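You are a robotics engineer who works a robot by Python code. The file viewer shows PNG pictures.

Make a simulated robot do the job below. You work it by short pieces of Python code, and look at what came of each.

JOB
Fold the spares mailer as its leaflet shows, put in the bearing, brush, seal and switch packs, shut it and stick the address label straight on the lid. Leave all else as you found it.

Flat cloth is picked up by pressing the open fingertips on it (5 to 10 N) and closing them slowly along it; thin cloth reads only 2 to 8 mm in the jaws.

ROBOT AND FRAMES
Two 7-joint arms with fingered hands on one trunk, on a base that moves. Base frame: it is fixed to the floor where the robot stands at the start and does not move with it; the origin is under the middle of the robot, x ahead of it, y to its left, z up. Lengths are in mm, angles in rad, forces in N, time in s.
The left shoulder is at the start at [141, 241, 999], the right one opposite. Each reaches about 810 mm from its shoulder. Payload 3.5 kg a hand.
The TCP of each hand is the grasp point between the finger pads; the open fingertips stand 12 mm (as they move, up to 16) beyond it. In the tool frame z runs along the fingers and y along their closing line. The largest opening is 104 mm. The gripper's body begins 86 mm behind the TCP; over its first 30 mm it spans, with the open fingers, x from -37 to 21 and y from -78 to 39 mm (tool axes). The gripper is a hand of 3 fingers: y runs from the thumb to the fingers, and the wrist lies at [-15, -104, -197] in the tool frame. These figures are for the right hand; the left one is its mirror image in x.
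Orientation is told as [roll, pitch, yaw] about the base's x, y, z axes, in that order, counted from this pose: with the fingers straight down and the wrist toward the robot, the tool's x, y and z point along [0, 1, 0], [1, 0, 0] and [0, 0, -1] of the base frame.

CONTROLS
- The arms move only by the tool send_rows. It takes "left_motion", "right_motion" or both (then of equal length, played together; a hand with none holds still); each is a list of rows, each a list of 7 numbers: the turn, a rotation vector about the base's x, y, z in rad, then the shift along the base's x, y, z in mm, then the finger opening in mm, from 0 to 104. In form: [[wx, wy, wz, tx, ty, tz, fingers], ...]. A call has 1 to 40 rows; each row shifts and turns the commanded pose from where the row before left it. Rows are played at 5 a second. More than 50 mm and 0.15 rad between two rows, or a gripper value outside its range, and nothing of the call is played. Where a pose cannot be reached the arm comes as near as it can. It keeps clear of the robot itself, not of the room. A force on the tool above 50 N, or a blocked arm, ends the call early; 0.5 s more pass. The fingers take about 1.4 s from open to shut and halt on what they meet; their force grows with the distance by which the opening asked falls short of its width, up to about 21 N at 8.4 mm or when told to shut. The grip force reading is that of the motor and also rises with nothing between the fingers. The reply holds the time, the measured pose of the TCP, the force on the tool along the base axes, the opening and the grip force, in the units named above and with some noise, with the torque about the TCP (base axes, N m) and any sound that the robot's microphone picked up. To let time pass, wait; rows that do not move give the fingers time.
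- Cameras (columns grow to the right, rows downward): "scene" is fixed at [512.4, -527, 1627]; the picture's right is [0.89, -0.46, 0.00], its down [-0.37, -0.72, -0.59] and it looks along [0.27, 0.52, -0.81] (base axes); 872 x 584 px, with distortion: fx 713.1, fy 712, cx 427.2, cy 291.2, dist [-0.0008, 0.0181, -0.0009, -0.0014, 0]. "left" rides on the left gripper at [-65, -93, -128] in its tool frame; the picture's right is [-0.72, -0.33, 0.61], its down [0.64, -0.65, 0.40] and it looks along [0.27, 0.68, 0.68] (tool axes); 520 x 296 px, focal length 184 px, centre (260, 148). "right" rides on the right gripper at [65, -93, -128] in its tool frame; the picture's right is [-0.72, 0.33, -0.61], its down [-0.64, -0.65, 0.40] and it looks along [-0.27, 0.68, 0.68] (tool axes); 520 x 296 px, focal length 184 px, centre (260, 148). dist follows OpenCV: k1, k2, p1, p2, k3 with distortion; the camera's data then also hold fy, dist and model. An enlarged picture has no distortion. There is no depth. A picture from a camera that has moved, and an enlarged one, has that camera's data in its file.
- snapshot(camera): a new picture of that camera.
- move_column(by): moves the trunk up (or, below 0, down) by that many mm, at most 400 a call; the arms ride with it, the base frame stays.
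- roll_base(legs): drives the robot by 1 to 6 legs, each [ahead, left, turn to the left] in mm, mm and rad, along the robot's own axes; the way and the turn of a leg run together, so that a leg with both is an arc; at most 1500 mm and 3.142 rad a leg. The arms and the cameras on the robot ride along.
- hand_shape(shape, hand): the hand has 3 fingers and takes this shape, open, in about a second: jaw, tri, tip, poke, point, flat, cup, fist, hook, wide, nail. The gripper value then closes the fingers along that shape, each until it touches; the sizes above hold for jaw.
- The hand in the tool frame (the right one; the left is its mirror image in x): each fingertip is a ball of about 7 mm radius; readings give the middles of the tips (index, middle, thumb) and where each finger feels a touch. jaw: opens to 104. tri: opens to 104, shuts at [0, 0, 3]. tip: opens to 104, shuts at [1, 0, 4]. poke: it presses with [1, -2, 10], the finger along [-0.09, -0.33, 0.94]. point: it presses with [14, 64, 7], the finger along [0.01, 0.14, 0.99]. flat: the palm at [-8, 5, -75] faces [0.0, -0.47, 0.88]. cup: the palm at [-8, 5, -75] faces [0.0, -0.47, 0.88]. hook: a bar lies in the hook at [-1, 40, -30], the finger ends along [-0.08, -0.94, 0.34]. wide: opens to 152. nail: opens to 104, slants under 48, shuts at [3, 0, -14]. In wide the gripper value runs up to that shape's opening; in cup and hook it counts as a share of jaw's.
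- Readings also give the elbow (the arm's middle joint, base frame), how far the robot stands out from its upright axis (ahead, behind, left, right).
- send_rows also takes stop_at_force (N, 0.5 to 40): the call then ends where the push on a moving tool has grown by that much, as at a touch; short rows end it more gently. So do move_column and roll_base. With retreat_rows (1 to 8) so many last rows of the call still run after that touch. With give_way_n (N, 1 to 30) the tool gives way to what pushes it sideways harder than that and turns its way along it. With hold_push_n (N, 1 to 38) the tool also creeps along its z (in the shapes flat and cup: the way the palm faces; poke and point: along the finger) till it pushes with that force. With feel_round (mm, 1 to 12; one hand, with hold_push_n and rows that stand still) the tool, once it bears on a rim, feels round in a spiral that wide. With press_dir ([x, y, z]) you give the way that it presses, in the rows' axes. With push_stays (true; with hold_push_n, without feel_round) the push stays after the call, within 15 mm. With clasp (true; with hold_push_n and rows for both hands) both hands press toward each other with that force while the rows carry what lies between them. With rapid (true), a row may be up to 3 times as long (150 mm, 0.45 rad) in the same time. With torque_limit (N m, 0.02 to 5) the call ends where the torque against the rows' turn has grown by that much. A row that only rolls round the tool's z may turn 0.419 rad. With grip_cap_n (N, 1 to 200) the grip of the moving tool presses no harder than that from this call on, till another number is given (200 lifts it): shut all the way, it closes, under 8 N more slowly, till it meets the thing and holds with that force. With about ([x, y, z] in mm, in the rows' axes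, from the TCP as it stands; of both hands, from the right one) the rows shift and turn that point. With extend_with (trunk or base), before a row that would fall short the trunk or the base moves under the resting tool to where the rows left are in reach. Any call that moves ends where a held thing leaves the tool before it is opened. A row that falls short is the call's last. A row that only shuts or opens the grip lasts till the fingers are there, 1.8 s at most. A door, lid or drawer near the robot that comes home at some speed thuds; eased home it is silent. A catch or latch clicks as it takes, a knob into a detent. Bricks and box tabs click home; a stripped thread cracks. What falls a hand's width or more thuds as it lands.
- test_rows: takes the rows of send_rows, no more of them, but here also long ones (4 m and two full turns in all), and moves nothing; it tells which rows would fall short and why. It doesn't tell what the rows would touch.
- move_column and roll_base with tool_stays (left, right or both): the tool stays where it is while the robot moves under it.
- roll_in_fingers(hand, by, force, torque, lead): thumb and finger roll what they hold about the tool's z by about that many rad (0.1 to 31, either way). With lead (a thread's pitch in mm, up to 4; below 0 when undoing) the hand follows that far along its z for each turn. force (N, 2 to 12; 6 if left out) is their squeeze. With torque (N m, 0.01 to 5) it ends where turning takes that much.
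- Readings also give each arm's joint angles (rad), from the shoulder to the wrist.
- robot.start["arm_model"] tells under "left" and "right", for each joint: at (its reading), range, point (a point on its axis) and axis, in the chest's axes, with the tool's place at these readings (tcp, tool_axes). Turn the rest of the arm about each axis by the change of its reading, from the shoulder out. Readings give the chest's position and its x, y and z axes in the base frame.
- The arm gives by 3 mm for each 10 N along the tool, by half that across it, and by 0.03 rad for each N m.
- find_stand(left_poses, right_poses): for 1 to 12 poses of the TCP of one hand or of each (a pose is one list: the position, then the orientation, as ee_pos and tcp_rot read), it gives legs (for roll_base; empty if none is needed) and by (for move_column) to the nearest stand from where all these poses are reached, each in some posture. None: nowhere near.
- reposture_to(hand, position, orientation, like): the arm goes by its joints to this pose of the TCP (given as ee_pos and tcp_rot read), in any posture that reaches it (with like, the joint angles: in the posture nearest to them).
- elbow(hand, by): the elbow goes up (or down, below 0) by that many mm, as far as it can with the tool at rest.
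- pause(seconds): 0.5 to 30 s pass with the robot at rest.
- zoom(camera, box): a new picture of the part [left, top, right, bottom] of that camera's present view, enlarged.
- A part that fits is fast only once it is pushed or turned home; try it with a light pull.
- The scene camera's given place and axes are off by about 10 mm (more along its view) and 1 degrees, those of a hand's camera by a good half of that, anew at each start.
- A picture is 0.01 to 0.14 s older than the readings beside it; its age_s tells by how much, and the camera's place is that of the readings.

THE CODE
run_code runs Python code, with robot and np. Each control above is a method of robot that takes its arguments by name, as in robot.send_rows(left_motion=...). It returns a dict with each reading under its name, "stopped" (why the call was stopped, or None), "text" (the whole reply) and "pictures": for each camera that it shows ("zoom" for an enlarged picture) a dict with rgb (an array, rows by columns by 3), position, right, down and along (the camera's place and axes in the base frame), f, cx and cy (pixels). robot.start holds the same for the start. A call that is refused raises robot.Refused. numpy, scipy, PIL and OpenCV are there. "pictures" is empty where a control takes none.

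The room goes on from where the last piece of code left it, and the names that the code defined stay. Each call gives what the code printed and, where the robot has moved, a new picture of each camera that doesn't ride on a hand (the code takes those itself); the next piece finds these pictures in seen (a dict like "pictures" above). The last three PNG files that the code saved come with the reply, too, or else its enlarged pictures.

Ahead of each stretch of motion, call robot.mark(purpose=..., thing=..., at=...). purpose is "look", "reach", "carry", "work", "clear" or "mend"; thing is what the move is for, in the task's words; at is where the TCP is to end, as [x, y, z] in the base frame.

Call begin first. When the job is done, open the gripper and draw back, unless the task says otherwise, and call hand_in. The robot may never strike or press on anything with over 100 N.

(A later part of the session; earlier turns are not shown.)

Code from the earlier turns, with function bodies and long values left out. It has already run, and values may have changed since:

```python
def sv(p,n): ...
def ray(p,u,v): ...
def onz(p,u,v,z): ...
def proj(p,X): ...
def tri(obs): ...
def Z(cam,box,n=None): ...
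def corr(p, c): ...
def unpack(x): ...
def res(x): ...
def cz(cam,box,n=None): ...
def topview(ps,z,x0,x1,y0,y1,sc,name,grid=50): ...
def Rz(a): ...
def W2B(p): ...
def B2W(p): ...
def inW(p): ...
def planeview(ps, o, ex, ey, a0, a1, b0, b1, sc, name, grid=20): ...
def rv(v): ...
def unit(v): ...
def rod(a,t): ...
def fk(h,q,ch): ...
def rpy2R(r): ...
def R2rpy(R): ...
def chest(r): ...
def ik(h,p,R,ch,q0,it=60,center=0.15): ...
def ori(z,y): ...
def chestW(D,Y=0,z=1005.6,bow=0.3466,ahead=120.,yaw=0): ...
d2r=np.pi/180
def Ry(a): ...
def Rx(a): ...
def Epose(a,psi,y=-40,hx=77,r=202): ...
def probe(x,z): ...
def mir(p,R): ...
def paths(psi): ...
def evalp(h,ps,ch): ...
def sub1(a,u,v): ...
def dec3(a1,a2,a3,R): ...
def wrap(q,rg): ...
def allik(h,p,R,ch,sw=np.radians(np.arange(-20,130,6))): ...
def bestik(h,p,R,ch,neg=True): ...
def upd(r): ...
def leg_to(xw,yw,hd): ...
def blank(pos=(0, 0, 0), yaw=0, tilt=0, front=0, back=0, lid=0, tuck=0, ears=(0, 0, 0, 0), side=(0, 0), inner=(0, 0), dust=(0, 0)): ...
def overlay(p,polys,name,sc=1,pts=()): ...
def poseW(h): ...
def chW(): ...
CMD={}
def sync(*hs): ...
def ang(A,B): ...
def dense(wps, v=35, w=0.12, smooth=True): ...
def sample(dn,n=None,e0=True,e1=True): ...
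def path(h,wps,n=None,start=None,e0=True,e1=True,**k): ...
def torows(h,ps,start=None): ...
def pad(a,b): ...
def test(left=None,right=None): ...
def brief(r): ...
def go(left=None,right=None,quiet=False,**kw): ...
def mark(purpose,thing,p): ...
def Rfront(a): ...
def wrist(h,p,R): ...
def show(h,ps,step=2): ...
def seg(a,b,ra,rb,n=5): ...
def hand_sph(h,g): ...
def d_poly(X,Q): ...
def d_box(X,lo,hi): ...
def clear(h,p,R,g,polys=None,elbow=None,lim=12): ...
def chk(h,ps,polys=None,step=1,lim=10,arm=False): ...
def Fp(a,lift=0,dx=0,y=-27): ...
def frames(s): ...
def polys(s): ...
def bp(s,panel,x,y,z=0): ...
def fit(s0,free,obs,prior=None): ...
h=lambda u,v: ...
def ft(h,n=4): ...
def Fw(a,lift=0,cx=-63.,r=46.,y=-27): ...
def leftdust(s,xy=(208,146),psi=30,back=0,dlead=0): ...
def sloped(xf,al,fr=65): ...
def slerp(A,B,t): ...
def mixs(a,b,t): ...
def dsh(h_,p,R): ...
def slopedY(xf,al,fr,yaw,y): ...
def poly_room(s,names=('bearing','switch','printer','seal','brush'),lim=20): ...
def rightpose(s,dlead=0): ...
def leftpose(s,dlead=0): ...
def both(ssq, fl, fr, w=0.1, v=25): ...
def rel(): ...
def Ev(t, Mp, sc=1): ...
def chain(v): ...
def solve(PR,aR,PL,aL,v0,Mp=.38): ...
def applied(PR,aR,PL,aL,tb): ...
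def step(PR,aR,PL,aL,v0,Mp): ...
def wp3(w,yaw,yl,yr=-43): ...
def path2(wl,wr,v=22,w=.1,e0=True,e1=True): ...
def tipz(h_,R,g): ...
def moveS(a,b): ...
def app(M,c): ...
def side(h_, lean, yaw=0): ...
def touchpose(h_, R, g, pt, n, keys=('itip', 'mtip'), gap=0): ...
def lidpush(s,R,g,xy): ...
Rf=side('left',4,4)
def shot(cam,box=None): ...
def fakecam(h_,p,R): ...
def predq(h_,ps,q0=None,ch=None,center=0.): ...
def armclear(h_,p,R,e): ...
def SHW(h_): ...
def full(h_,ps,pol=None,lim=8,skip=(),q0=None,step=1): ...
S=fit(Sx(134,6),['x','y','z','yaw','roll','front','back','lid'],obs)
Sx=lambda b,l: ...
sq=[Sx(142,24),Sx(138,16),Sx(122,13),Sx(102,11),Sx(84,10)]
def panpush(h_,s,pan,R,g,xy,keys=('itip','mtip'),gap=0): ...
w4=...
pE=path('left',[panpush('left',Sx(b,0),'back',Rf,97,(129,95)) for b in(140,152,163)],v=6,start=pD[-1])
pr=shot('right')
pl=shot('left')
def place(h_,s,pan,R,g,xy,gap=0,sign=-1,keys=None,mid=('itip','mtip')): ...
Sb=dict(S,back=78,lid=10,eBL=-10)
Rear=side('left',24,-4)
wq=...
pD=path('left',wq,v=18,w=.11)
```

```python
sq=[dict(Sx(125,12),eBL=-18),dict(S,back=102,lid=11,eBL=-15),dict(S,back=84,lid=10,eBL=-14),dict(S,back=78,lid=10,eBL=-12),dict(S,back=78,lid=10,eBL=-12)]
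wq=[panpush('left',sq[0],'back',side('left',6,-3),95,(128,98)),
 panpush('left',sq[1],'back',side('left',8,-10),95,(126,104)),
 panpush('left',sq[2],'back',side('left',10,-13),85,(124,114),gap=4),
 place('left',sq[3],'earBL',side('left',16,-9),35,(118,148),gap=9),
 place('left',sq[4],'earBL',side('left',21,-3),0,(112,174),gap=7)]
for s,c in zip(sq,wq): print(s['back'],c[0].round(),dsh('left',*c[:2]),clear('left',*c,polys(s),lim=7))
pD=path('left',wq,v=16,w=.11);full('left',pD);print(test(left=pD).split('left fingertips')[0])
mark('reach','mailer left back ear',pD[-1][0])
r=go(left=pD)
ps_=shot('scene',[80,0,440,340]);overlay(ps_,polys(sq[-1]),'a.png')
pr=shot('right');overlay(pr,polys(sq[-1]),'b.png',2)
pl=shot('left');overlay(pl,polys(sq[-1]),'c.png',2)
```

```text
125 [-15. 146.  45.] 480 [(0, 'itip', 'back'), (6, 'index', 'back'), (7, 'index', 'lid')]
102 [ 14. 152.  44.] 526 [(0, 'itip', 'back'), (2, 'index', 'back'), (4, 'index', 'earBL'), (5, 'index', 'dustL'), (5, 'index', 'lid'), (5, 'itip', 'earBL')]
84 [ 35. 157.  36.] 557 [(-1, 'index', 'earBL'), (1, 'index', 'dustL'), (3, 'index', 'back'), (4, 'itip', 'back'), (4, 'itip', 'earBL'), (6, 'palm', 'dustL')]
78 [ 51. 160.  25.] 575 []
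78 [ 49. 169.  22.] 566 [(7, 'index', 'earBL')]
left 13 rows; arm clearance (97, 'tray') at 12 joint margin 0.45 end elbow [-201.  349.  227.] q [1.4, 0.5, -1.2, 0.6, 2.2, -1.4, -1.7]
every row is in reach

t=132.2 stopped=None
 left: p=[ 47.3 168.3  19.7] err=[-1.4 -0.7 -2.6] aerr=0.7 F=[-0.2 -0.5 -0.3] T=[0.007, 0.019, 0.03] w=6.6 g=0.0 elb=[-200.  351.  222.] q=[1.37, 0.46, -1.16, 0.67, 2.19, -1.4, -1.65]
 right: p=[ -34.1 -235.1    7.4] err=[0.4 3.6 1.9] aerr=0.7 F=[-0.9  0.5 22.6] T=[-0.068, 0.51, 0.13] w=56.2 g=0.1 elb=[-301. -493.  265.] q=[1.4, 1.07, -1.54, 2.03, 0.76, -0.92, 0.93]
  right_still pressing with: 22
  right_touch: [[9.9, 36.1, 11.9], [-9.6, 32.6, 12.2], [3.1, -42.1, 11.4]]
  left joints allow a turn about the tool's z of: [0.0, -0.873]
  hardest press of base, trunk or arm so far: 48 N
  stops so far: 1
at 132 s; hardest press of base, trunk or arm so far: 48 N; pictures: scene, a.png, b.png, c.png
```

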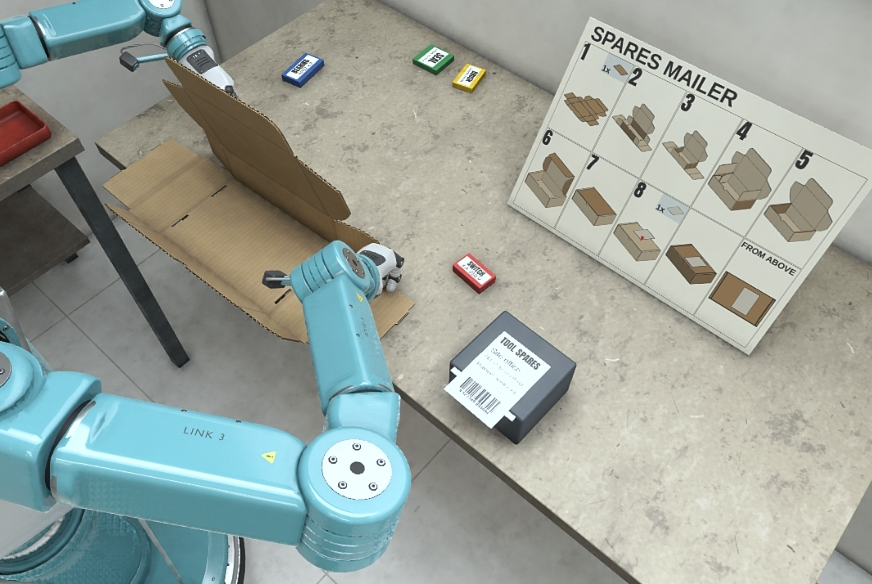

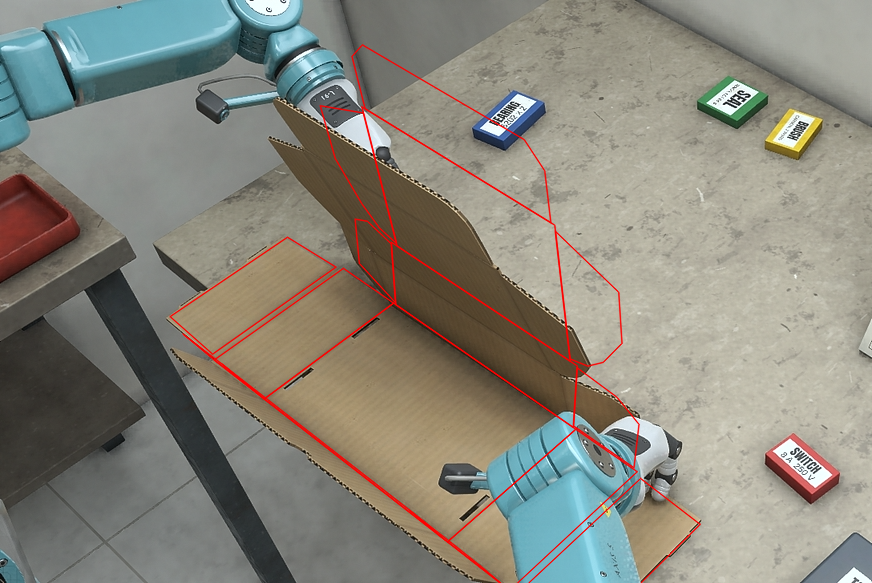

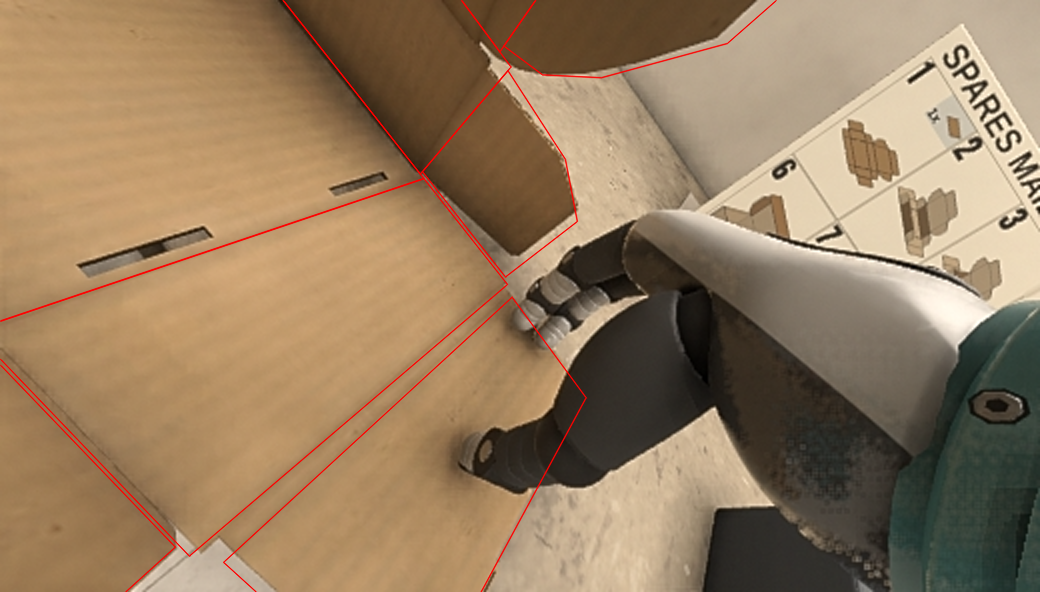

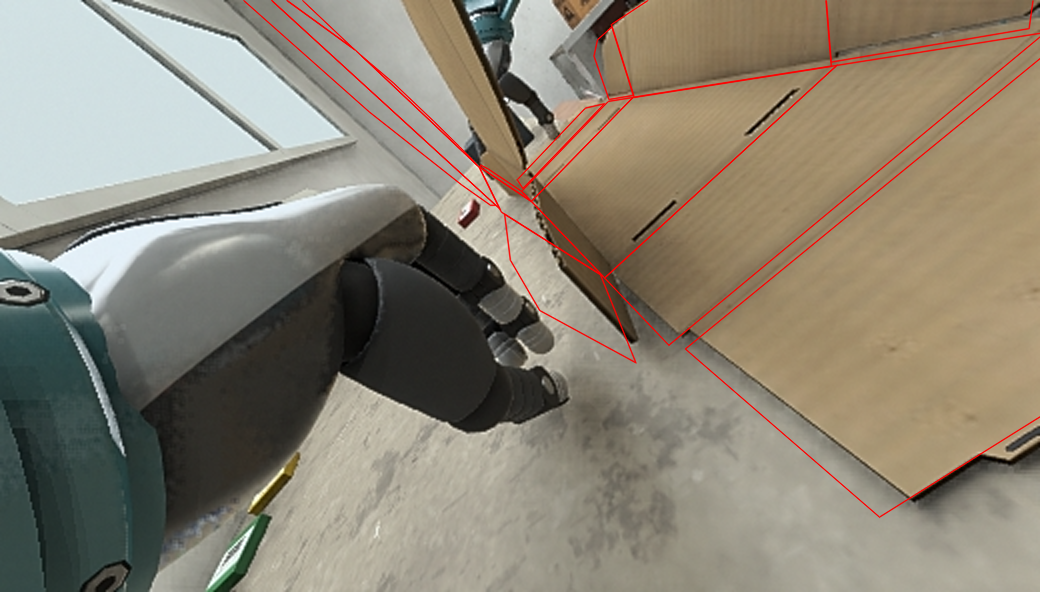

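```python
obs=[(ps_,(166,316),'innerL',(-70,270)),(ps_,(269,139),'dustL',(268,172)),(ps_,(496,267),'lid',(297,-107)),(ps_,(572,326),'dustR',(268,-172)),(ps_,(171,350),'earFL',(-130,189)),(ps_,(697,523),'innerR',(70,-270)),(ps_,(298,378),'base',(-40,113.3,1.3)),(ps_,(366,327),'base',(40,113.3,1.3)),(ps_,(474,508),'base',(-40,-113.3,1.3)),(ps_,(301,449),'front',(-148,10)),
(pr,h(146,251),'base',(-40,-113.3,1.3)),(pr,h(358,184),'base',(40,-113.3,1.3)),(pr,h(481,44),'lid',(150,-110)),(pr,h(489,58),'back',(148,-117)),(pr,h(577,206),'earBR',(130,-189)),(pr,h(198,552),'sideR',(-77,-193)),
(pl,h(772,112),'base',(-40,113.3,1.3)),(pl,h(655,220),'base',(40,113.3,1.3)),(pl,h(912,497),'innerL',(70,270)),(pl,h(634,341),'earBL',(79,187)),(pl,h(562,264),'earBL',(130,189))]
S=fit(dict(S,back=90,lid=18,eBL=-10,eBR=-10),['x','y','z','yaw','front','back','lid','eBL','eBR'],obs)
overlay(ps_,polys(S),'a.png');overlay(pl,polys(S),'c.png',2)
```

```text
{'x': -75.1, 'y': -8.9, 'z': -1.9, 'yaw': 2.6, 'front': 61.2, 'back': 92.9, 'lid': 10.0, 'eBL': -12.2, 'eBR': -15.2} res [3.9, 1.1, 0.7, 2.6, 2.5, 3.0, 1.4, 2.3, 0.4, 8.8, 1.1, 1.5, 1.2, 0.7, 1.9, 1.1, 2.2, 2.1, 1.1, 2.5, 1.5]
at 132 s; hardest press of base, trunk or arm so far: 48 N; pictures: a.png, c.png
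```

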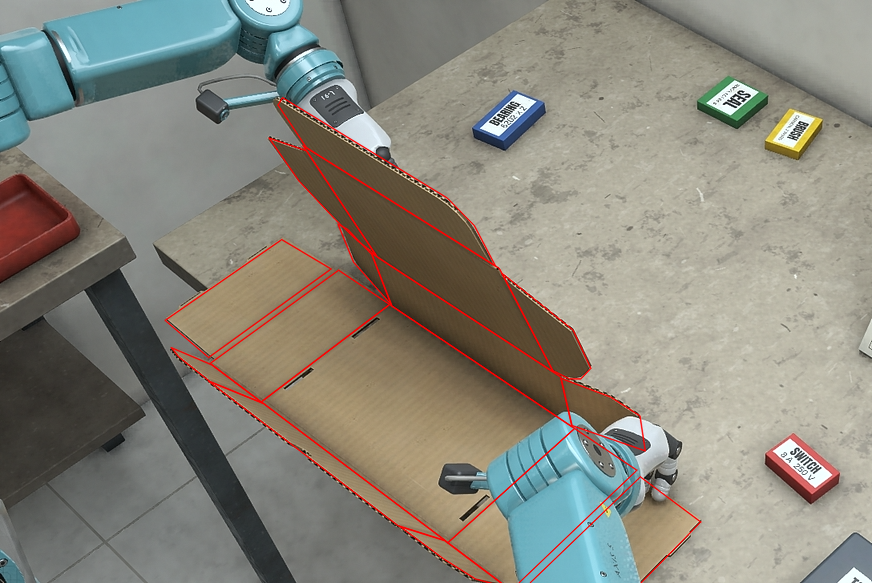

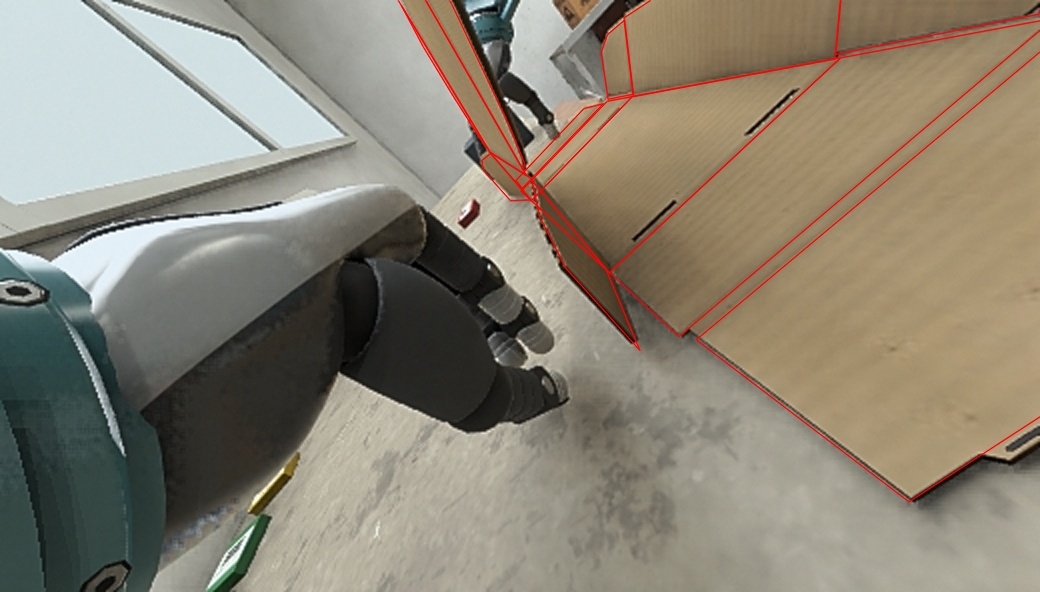

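```python
import inspect
ps=shot('scene');pl=shot('left');pr=shot('right')
overlay(ps,{}, 'a.png',1.5);overlay(pl,polys(S),'b.png',2);overlay(pr,polys(S),'c.png',2)
```

```text
at 132 s; hardest press of base, trunk or arm so far: 48 N; pictures: a.png, b.png, c.png
```

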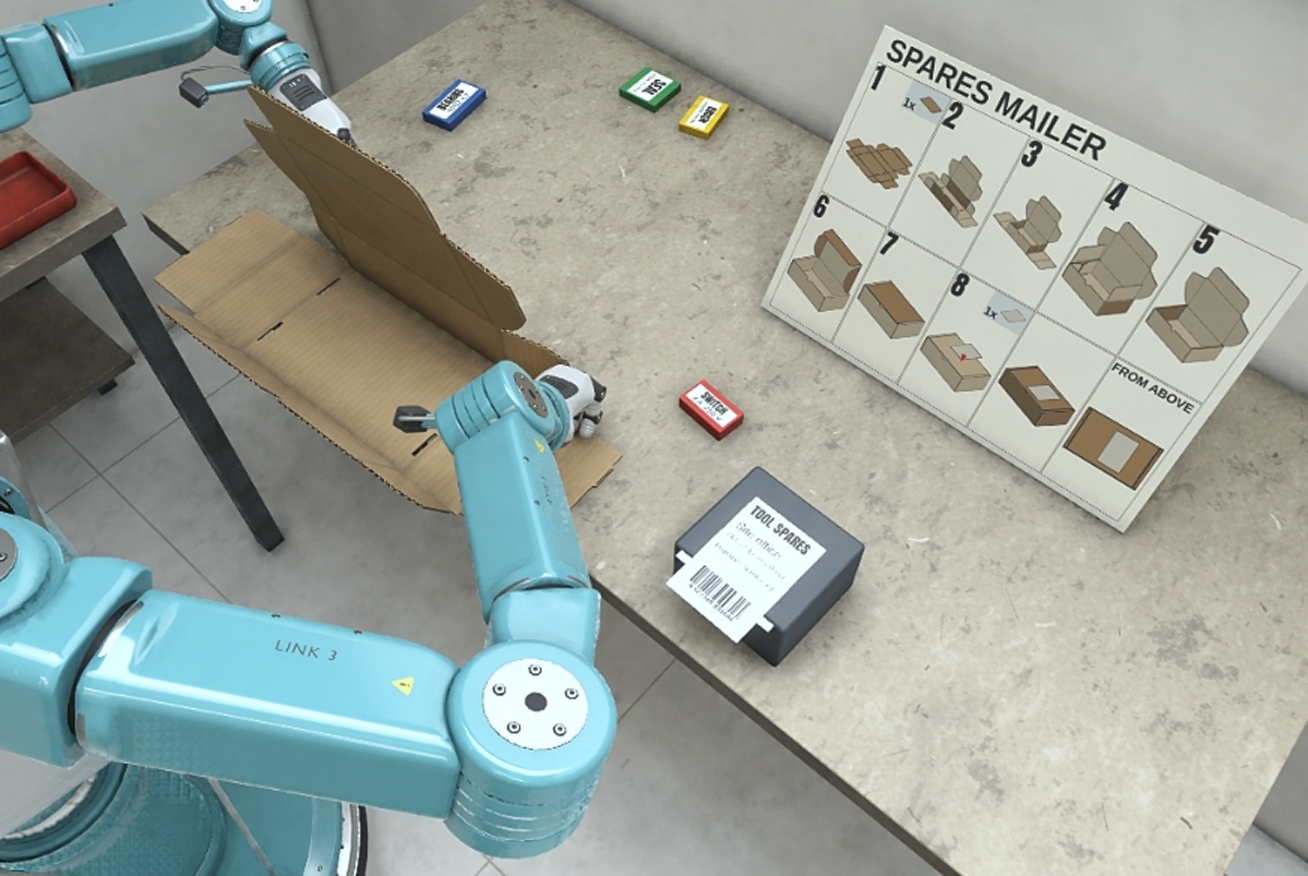

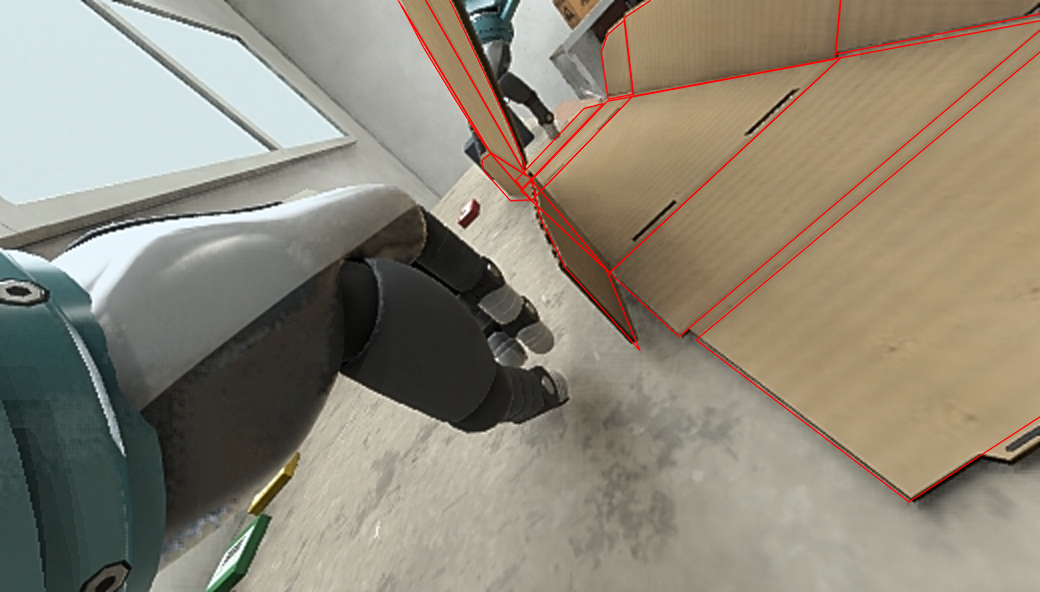

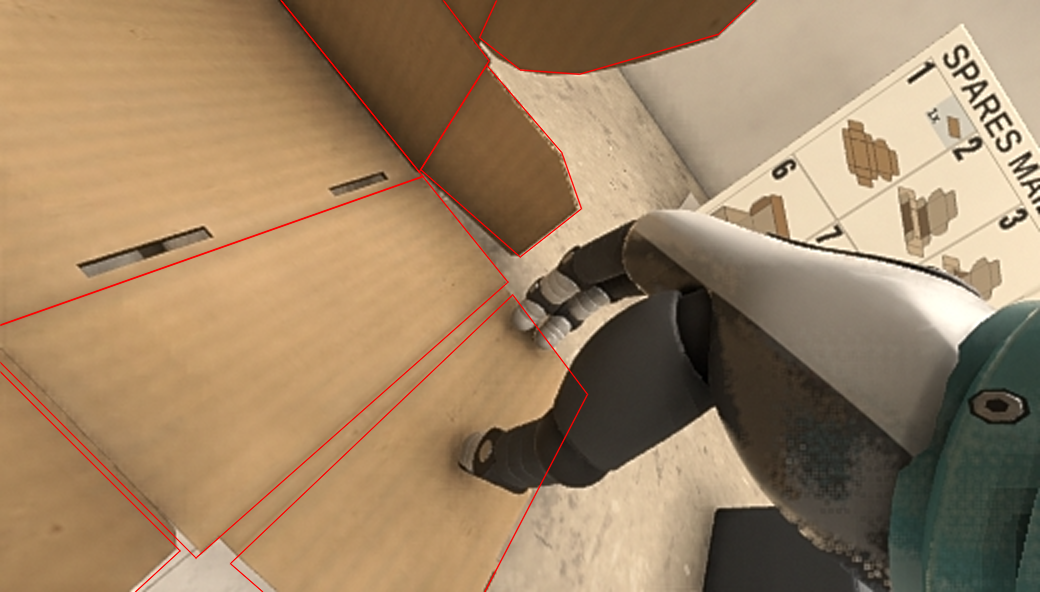

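```python
print(poseW('left')[0],CMD['left'][0],CMD['left'][2],np.degrees(ang(CMD['left'][1],side('left',21,-3))))
S['z']=-2.8;S['roll']=0
def hor(h_,lean,yaw=0,pitch=0):
    # side pose, then pitched about y (pitch>0: wrist away from the robot)
    R=Ry(pitch*d2r)@side('left',lean,yaw)
    return R if h_=='left' else mir(np.zeros(3),R)[1]
def earpose(h_,s,ear,e,R,g,r=58,z=17,gap=0):
    s2=dict(s);s2['e'+ear]=e;sx=1 if ear[0]=='B' else -1;sy=1 if ear[1]=='L' else -1
    p=place(h_,s2,'ear'+ear,R,g,(sx*(77+z),sy*(117+r)),gap=gap)
    return p,s2
def contact(h_,c,Q):
    o=[]
    for k,v in hand_sph(h_,c[2]).items():
        for cc,r in v:
            X=c[0]+c[1]@cc;o.append((round(float(d_poly(X[None],Q)[0]-r),1),k,X.round().tolist()))
    return sorted(o)[:2]
keys=[(-12,22,0,5),(10,24,3,9),(35,27,8,9),(60,30,18,5),(90,34,35,0),(120,37,52,0),(155,40,68,0)]
for e,l,y,pt in keys:
    R=hor('left',l,y,pt);c,s2=earpose('left',S,'BL',e,R,0)
    P=polys(s2);print(e,c[0].round(),dsh('left',c[0],R),'tipz',round(c[0][2]+tipz('left',R,0)),contact('left',c,P['earBL']),[x for x in clear('left',*c,P,None,25) if x[2] not in('earBL','table')][:5])
```

```text
[ 47.3 168.3  19.7] [ 48.7 169.   22.3] 0.0 4.24948777822712e-15
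-12 [ 19. 174.  15.] 547 tipz 2 [(-0.1, 'itip', [13.0, 166.0, 15.0]), (0.3, 'index', [14.0, 167.0, 30.0])] [(19, 'itip', 'sideL'), (20, 'ttip', 'sideL')]
10 [ -4. 180.  14.] 530 tipz 1 [(-0.4, 'itip', [-9.0, 171.0, 15.0]), (1.2, 'index', [-8.0, 172.0, 29.0])] [(3, 'ttip', 'sideL'), (7, 'ttip', 'innerL'), (10, 'itip', 'sideL'), (12, 'mtip', 'sideL'), (16, 'thumb', 'innerL')]
35 [-31. 174.  13.] 493 tipz -1 [(-0.4, 'itip', [-36.0, 166.0, 13.0]), (1.4, 'index', [-35.0, 167.0, 28.0])] [(1, 'ttip', 'sideL'), (6, 'mtip', 'sideL'), (8, 'ttip', 'innerL'), (9, 'itip', 'sideL'), (13, 'thumb', 'innerL')]
60 [-54. 158.  11.] 434 tipz -3 [(-0.2, 'itip', [-57.0, 149.0, 12.0]), (1.2, 'index', [-58.0, 151.0, 26.0])] [(-1, 'ttip', 'sideL'), (5, 'mtip', 'sideL'), (7, 'itip', 'sideL'), (10, 'thumb', 'sideL'), (16, 'thumb', 'innerL')]
90 [-69. 127.   9.] 365 tipz -6 [(-0.2, 'itip', [-70.0, 117.0, 10.0]), (1.6, 'index', [-73.0, 119.0, 24.0])] [(-3, 'ttip', 'sideL'), (5, 'itip', 'sideL'), (5, 'mtip', 'sideL'), (6, 'itip', 'base'), (7, 'thumb', 'sideL')]
120 [-67.  92.   9.] 331 tipz -6 [(-0.5, 'itip', [-64.0, 83.0, 10.0]), (2.2, 'index', [-68.0, 85.0, 24.0])] [(-3, 'ttip', 'base'), (5, 'flange', 'earFL'), (5, 'mtip', 'base'), (5, 'thumb', 'base'), (6, 'itip', 'base')]
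155 [-43.  62.  10.] 340 tipz -6 [(-0.5, 'middle', [-32.0, 69.0, 27.0]), (-0.1, 'middle', [-33.0, 71.0, 40.0])] [(-11, 'flange', 'earFL'), (-3, 'flange', 'front'), (-3, 'ttip', 'base'), (-2, 'wrist', 'earFL'), (4, 'cam', 'front')]
at 132 s; hardest press of base, trunk or arm so far: 48 N; pictures: none, as the robot has not moved
```

```python
def earpose(h_,s,ear,e,R,g,r=58,zt=5,gap=0):
    s2=dict(s);s2['e'+ear]=e;sx=1 if ear[0]=='B' else -1;sy=1 if ear[1]=='L' else -1;z=20
    for i in range(3):
        p=place(h_,s2,'ear'+ear,R,g,(sx*(77+z),sy*(117+r)),gap=gap);z+=zt-(p[0][2]+tipz(h_,R,g))
    return p,s2
keys=[(-12,21,-2,4,60),(10,21,0,8,60),(35,22,3,7,60),(60,22,6,0,58),(90,21,12,-10,56),(120,16,16,-20,58),(140,13,16,-26,60),(155,11,14,-30,60)]
for e,l,y,pt,r in keys:
    R=hor('left',l,y,pt);c,s2=earpose('left',S,'BL',e,R,0,r)
    P=polys(s2);print(e,c[0].round(),dsh('left',c[0],R),contact('left',c,P['earBL']),[x for x in clear('left',*c,P,None,45) if x[2] not in('earBL','table','sideL','base','innerL')][:5])
```

```text
-12 [ 20. 176.  18.] 549 [(-0.2, 'index', [13.0, 169.0, 56.0]), (-0.2, 'index', [13.0, 169.0, 56.0])] [(29, 'index', 'dustL'), (34, 'palm', 'dustL')]
10 [ -4. 182.  18.] 532 [(-0.4, 'itip', [-10.0, 174.0, 19.0]), (0.9, 'index', [-9.0, 174.0, 33.0])] [(21, 'index', 'dustL'), (26, 'palm', 'dustL'), (38, 'middle', 'dustL')]
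35 [-32. 176.  19.] 496 [(-0.1, 'itip', [-37.0, 168.0, 19.0]), (0.8, 'index', [-37.0, 169.0, 33.0])] [(16, 'index', 'dustL'), (17, 'palm', 'dustL'), (22, 'middle', 'dustL'), (38, 'middle', 'back')]
60 [-53. 158.  19.] 448 [(-0.1, 'index', [-60.0, 150.0, 44.0]), (0.3, 'index', [-59.0, 150.0, 32.0])] [(12, 'middle', 'dustL'), (13, 'palm', 'dustL'), (34, 'middle', 'back'), (35, 'index', 'dustL'), (40, 'middle', 'lid')]
90 [-66. 134.  19.] 394 [(-0.2, 'middle', [-56.0, 119.0, 60.0]), (-0.2, 'middle', [-56.0, 119.0, 60.0])] [(35, 'palm', 'dustL'), (36, 'middle', 'dustL'), (40, 'middle', 'back'), (42, 'middle', 'lid'), (43, 'mtip', 'back')]
120 [-68. 101.  18.] 355 [(-0.4, 'middle', [-61.0, 88.0, 48.0]), (0.5, 'middle', [-63.0, 84.0, 60.0])] [(28, 'cam', 'earFL'), (42, 'mtip', 'back'), (45, 'middle', 'back')]
140 [-58.  80.  18.] 350 [(-0.5, 'middle', [-54.0, 65.0, 47.0]), (0.3, 'middle', [-50.0, 69.0, 36.0])] [(8, 'cam', 'earFL'), (34, 'mtip', 'back'), (37, 'middle', 'back'), (42, 'middle', 'lid'), (45, 'ttip', 'back')]
155 [-46.  68.  18.] 356 [(-0.4, 'mtip', [-34.0, 64.0, 22.0]), (1.1, 'middle', [-39.0, 56.0, 35.0])] [(0, 'cam', 'earFL'), (22, 'mtip', 'back'), (27, 'middle', 'back'), (33, 'ttip', 'back'), (34, 'middle', 'lid')]
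at 132 s; hardest press of base, trunk or arm so far: 48 N; pictures: none, as the robot has not moved
```

```python
keys=[(-12,22,-2,4,60),(10,25,0,8,61),(35,28,2,6,61),(60,28,4,0,60),(90,22,10,-9,58),(120,14,16,-15,59),(140,9,18,-19,61),(156,6,18,-22,61)]
wp=[];sts=[]
for e,l,y,pt,r in keys:
    R=hor('left',l,y,pt);c,s2=earpose('left',S,'BL',e,R,0,r);wp.append(c);sts.append(s2)
    P=polys(s2);print(e,c[0].round(),dsh('left',c[0],R),contact('left',c,P['earBL']),[x for x in clear('left',*c,P,None,35) if x[2] not in('earBL','table','sideL','base','innerL')][:5])
pl_=path('left',wp,v=16,w=.08)
o=full('left',pl_,polys(S),lim=10,skip=('earBL','table','sideL','base','innerL'))
print(test(left=pl_))
```

```text
-12 [ 20. 176.  19.] 550 [(-0.3, 'index', [13.0, 170.0, 56.0]), (-0.3, 'index', [13.0, 170.0, 56.0])] [(30, 'index', 'dustL')]
10 [ -4. 183.  19.] 536 [(-0.4, 'itip', [-10.0, 175.0, 19.0]), (1.1, 'index', [-9.0, 176.0, 34.0])] [(26, 'index', 'dustL'), (32, 'palm', 'dustL')]
35 [-32. 177.  19.] 503 [(-0.0, 'itip', [-38.0, 169.0, 20.0]), (1.6, 'index', [-38.0, 171.0, 34.0])] [(24, 'index', 'dustL'), (26, 'palm', 'dustL'), (27, 'middle', 'dustL')]
60 [-55. 158.  19.] 460 [(-0.1, 'itip', [-61.0, 150.0, 19.0]), (0.9, 'index', [-62.0, 152.0, 34.0])] [(18, 'middle', 'dustL'), (19, 'palm', 'dustL')]
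90 [-67. 134.  19.] 401 [(-0.3, 'middle', [-58.0, 119.0, 60.0]), (-0.3, 'middle', [-58.0, 119.0, 60.0])] []
120 [-71. 104.  18.] 358 [(-0.4, 'middle', [-62.0, 86.0, 58.0]), (-0.4, 'middle', [-62.0, 86.0, 58.0])] []
140 [-62.  81.  18.] 350 [(-0.4, 'middle', [-53.0, 65.0, 45.0]), (0.6, 'middle', [-54.0, 61.0, 57.0])] [(25, 'cam', 'earFL')]
156 [-49.  67.  17.] 357 [(-0.0, 'middle', [-40.0, 50.0, 44.0]), (1.4, 'middle', [-39.0, 56.0, 33.0])] [(19, 'cam', 'earFL'), (25, 'mtip', 'back'), (27, 'middle', 'back'), (29, 'middle', 'lid')]
left 16 rows; arm clearance (50, 'tray') at 7 joint margin 0.47 end elbow [-278.  434.  191.] q [1.1, 0.8, -1.3, 2.0, 0.8, -0.7, -0.1]
every row is in reach
left fingertips at the last pose, as now bent (base frame): [[571.0, 273.0, 797.0], [584.0, 281.0, 805.0], [562.0, 293.0, 797.0]]
at 132 s; hardest press of base, trunk or arm so far: 48 N; pictures: scene
```

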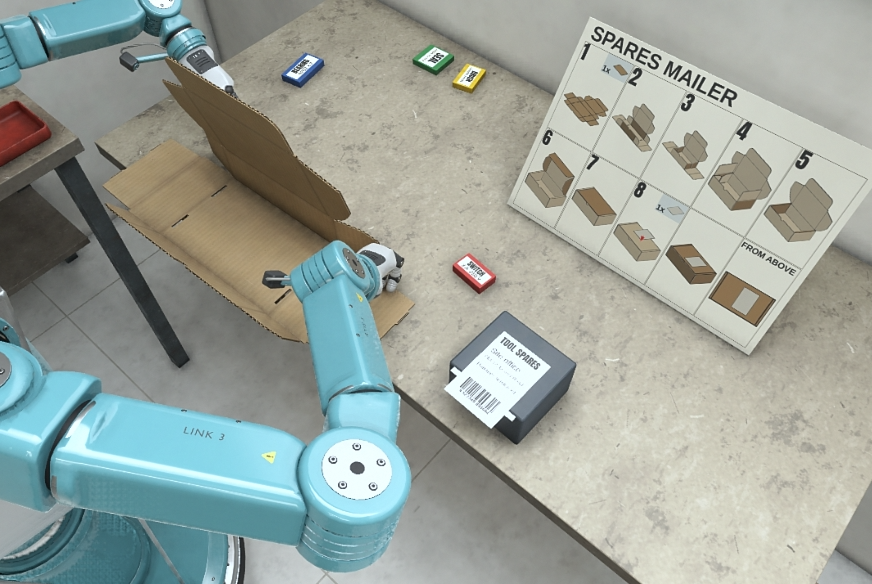

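```python
mark('work','left back ear of the mailer',wp[-1][0])
p1=path('left',wp[:4],v=13,w=.07)
r=go(left=p1)
ps=shot('scene',[60,20,460,380]);pl=shot('left');pr=shot('right')
overlay(ps,polys(sts[3]),'a.png',1);overlay(pl,polys(sts[3]),'b.png',2);overlay(pr,polys(sts[3]),'c.png',2)
```

```text
t=134.8 stopped=None
 left: p=[-54.8 157.4  17.4] err=[ 0.3 -0.9 -1.8] aerr=0.7 F=[1.2 1.1 0.7] T=[-0.017, 0.039, -0.01] w=0.1 g=21.0 elb=[-301.  461.  201.] q=[1.07, 0.91, -1.13, 1.52, 2.3, -0.95, -1.45]
 right: p=[ -34.1 -235.1    7.4] err=[0.4 3.6 1.9] aerr=0.7 F=[-1.   0.1 22.1] T=[-0.142, 0.54, 0.08] w=56.2 g=0.2 elb=[-301. -493.  265.] q=[1.4, 1.07, -1.54, 2.03, 0.76, -0.92, 0.93]
  left_touch: [-, [6.1, 39.1, -26.0], -]
  right_still pressing with: 22
  right_touch: [[10.3, 35.1, 11.7], [-10.4, 32.9, 12.1], [2.7, -42.4, 11.1]]
  left joints allow a turn about the tool's z of: [2.094, -0.698]
  hardest press of base, trunk or arm so far: 48 N
  stops so far: 1
at 135 s; hardest press of base, trunk or arm so far: 48 N; pictures: scene, a.png, b.png, c.png
```

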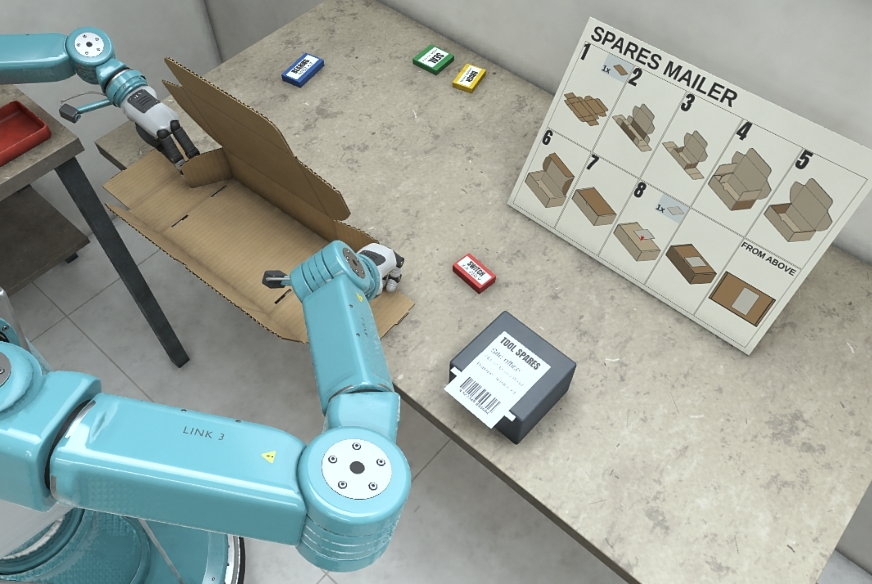

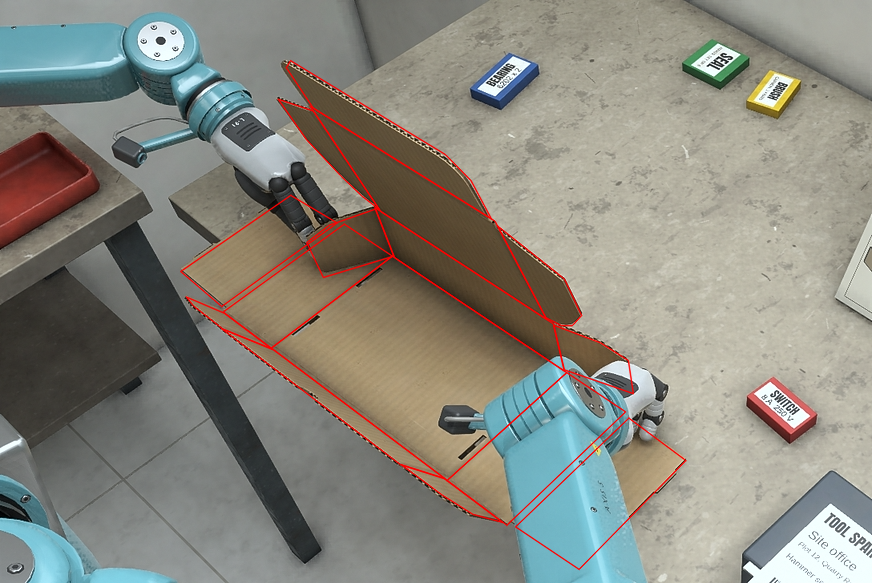

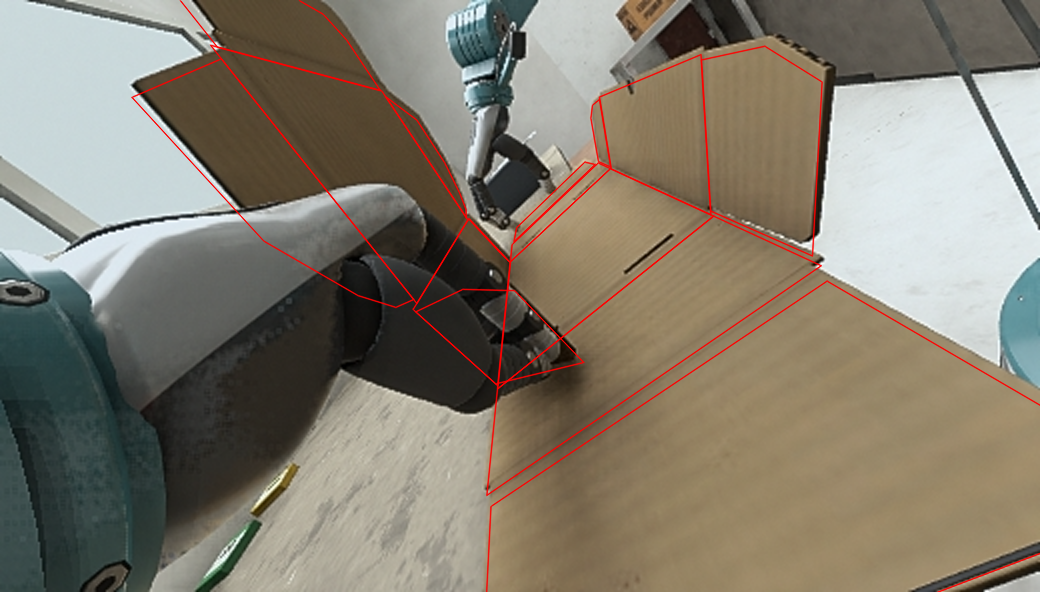

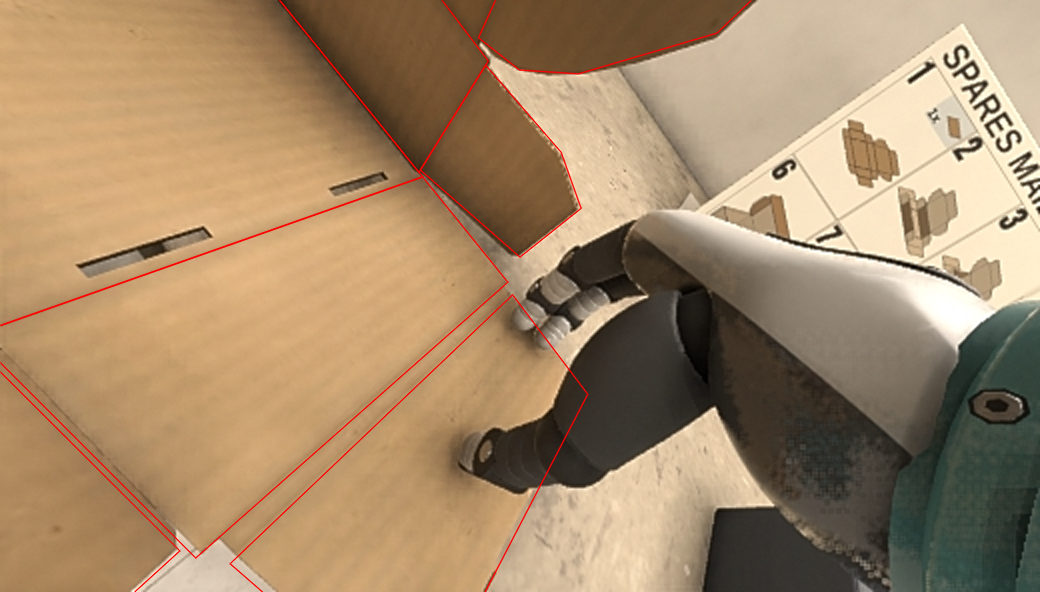

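```python
keys=[(90,22,10,-9,55),(120,14,16,-15,53),(140,9,18,-19,54),(156,6,18,-22,55)]
wp=[];sts=[]
for e,l,y,pt,r in keys:
    R=hor('left',l,y,pt);c,s2=earpose('left',S,'BL',e,R,0,r);wp.append(c);sts.append(s2)
    P=polys(s2);print(e,c[0].round(),dsh('left',c[0],R),contact('left',c,P['earBL']),[x for x in clear('left',*c,P,None,25) if x[2] not in('earBL','table','sideL','base','innerL')][:5])
p1=path('left',wp,v=13,w=.08)
o=full('left',p1,polys(S),lim=10,skip=('earBL','table','sideL','base','innerL'))
r=go(left=p1)
ps=shot('scene',[60,20,460,380]);pl=shot('left');pr=shot('right')
overlay(ps,polys(sts[3]),'a.png',1);overlay(pl,polys(sts[3]),'b.png',2);overlay(pr,polys(sts[3]),'c.png',2)
```

```text
90 [-64. 134.  19.] 403 [(-0.1, 'middle', [-55.0, 119.0, 60.0]), (-0.1, 'middle', [-55.0, 119.0, 60.0])] []
120 [-66. 109.  18.] 362 [(-0.3, 'middle', [-58.0, 90.0, 58.0]), (-0.3, 'middle', [-58.0, 90.0, 58.0])] []
140 [-59.  88.  18.] 353 [(-0.4, 'middle', [-51.0, 67.0, 57.0]), (-0.4, 'middle', [-51.0, 67.0, 57.0])] []
156 [-47.  73.  17.] 358 [(-0.0, 'middle', [-38.0, 56.0, 44.0]), (0.6, 'middle', [-40.0, 51.0, 56.0])] [(21, 'cam', 'earFL'), (22, 'mtip', 'back'), (24, 'middle', 'back')]
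left 10 rows; arm clearance (53, 'tray') at 0 joint margin 0.48 end elbow [-276.  439.  201.] q [1.2, 0.8, -1.3, 2.0, 0.8, -0.6, -0.1]
t=137.3 stopped=None
 left: p=[-47.1  73.2  15.6] err=[-0.3  0.1 -1.7] aerr=0.6 F=[-1.3 -0.1  0.3] T=[0.028, -0.011, 0.02] w=0.1 g=21.2 elb=[-271.  440.  210.] q=[1.21, 0.82, -1.39, 2.01, 0.81, -0.63, -0.07]
 right: p=[ -34.3 -235.2    7.4] err=[0.3 3.4 1.9] aerr=0.7 F=[ 0.5  0.8 21.7] T=[-0.137, 0.527, 0.05] w=56.2 g=0.5 elb=[-300. -493.  263.] q=[1.4, 1.07, -1.54, 2.03, 0.76, -0.92, 0.93]
  left_touch: [-, [15.1, 20.5, -3.2], -]
  right_still pressing with: 22
  right_touch: [[10.2, 36.0, 11.9], [-10.0, 32.9, 11.6], [2.7, -42.3, 11.2]]
  left joints allow a turn about the tool's z of: [4.189, -2.618]
  hardest press of base, trunk or arm so far: 48 N
  stops so far: 1
at 137 s; hardest press of base, trunk or arm so far: 48 N; pictures: scene, a.png, b.png, c.png
```

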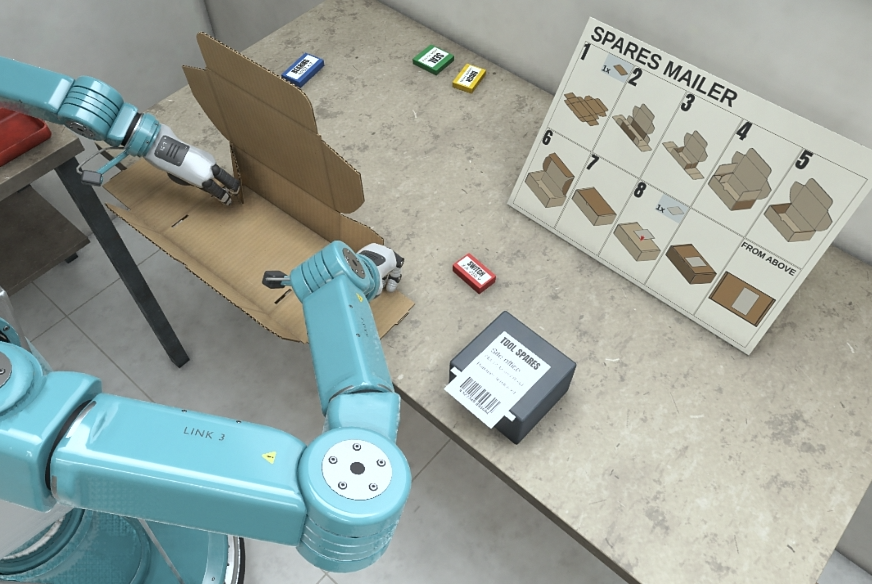

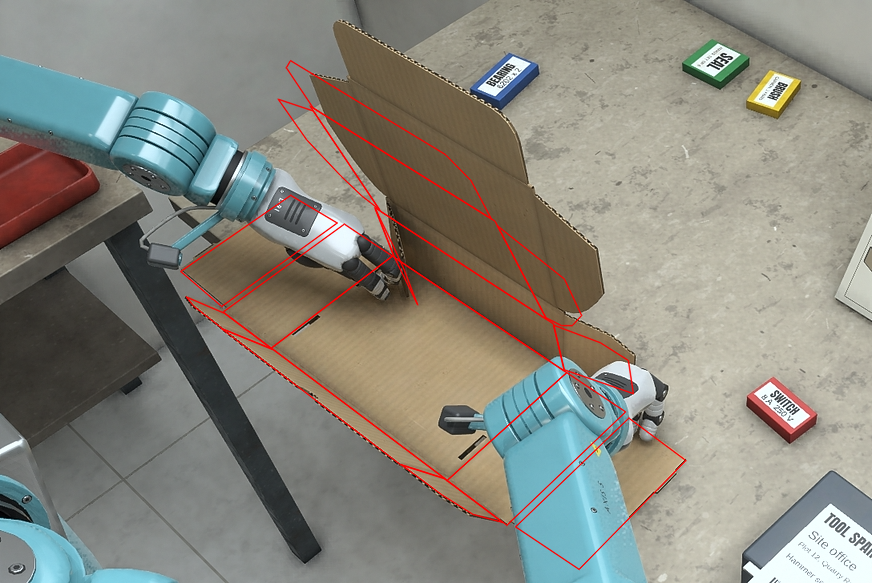

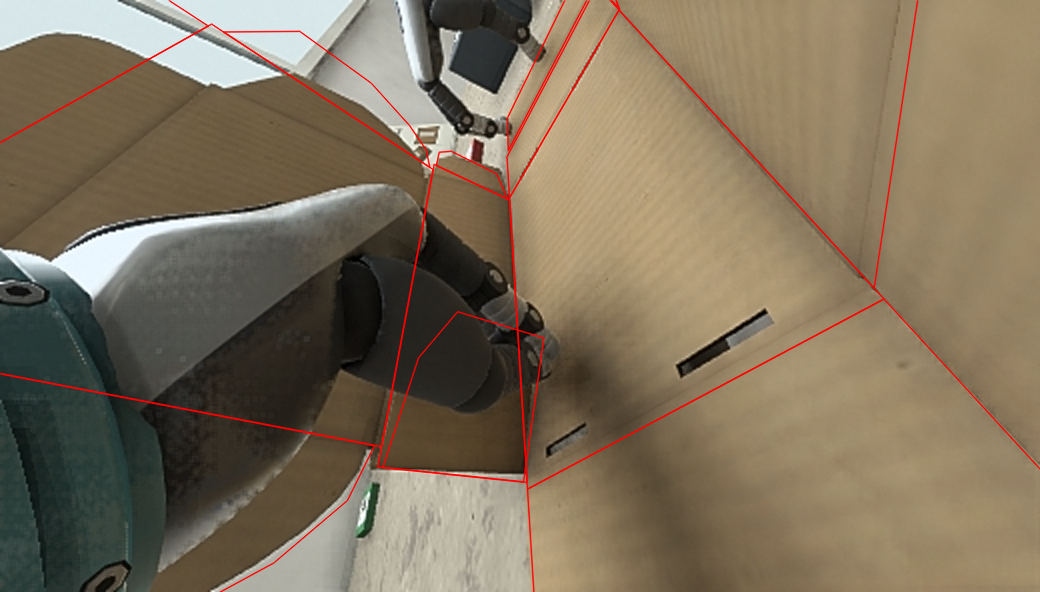

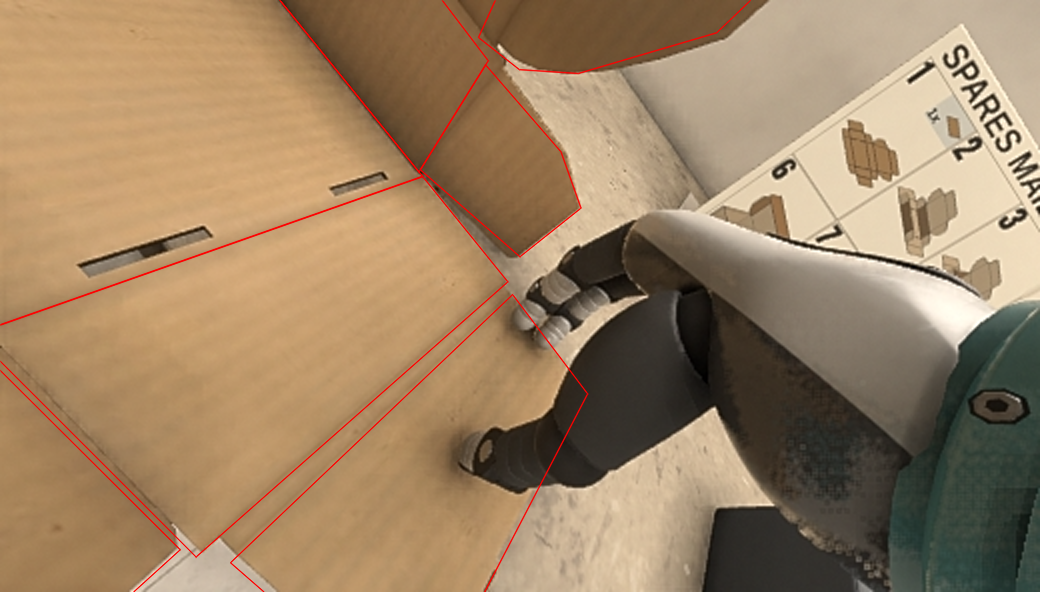

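```python
s=fit(sts[3],['back','lid','eBL'],[(ps,(311,74),'dustL',(268,172)),(ps,(597,247),'dustR',(268,-172)),(ps,(603,290),'dustR',(213,-172)),(ps,(531,187),'lid',(297,-109)),(ps,(408,297),'earBL',(79,189)),(ps,(388,198),'back',(148,117)),(pr,h(502,66),'back',(148,-117))])
pz=shot('scene',[160,130,300,240]);overlay(pz,polys(s),'a.png',1)
```

```text
{'back': 78.9, 'lid': 13.7, 'eBL': 150.2} res [1.1, 1.4, 3.6, 2.1, 3.2, 0.3, 2.8]
at 137 s; hardest press of base, trunk or arm so far: 48 N; pictures: a.png
```

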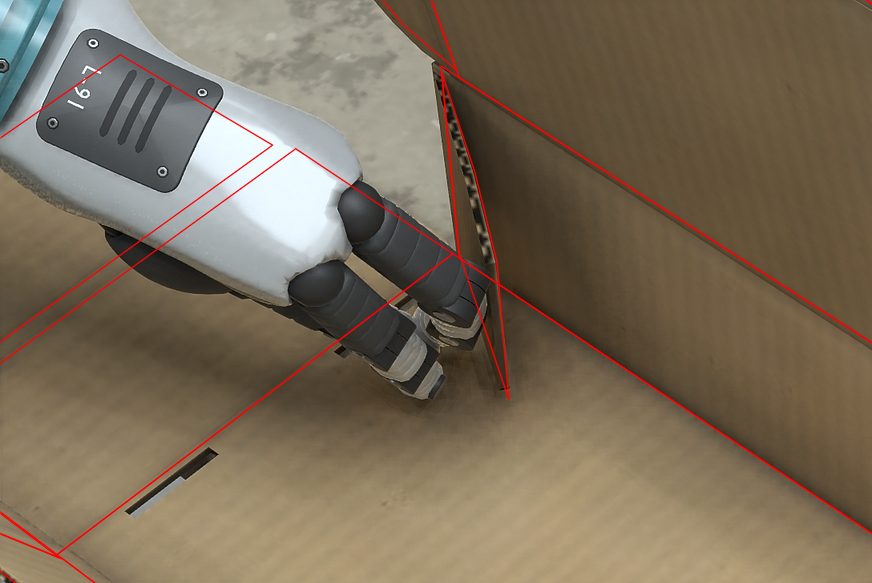

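```python
c=CMD['left'];c2=(c[0]+np.array([11,-3,0]),c[1],0)
p1=path('left',[c2],n=2)+[c2]*14
r=go(left=p1)
pz=shot('scene',[160,130,300,240]);overlay(pz,polys(s),'a.png',1)
```

```text
t=140.5 stopped=None
 left: p=[-35.7  70.3  16.4] err=[ 0.1  0.2 -0.9] aerr=0.6 F=[-0.3  1.5 -0.2] T=[-0.026, -0.011, 0.0] w=0.1 g=21.8 elb=[-261.  433.  208.] q=[1.23, 0.79, -1.4, 1.96, 0.85, -0.62, -0.1]
 right: p=[ -34.3 -235.2    7.4] err=[0.3 3.4 1.9] aerr=0.7 F=[-1.   0.2 22.5] T=[-0.089, 0.54, 0.04] w=56.2 g=0.1 elb=[-300. -493.  263.] q=[1.4, 1.07, -1.54, 2.03, 0.76, -0.92, 0.93]
  left_mean force: [-0.55, 0.05, 0.25]
  left_touch: [-, [16.0, 20.2, -0.7], -]
  right_mean force: [-0.8, 0.6, 21.96]
  right_still pressing with: 22
  right_touch: [[10.0, 36.7, 12.2], [-10.3, 32.9, 12.7], [3.0, -42.8, 10.4]]
  left joints allow a turn about the tool's z of: [4.014, -2.618]
  hardest press of base, trunk or arm so far: 48 N
  stops so far: 1
at 141 s; hardest press of base, trunk or arm so far: 48 N; pictures: scene, a.png
```

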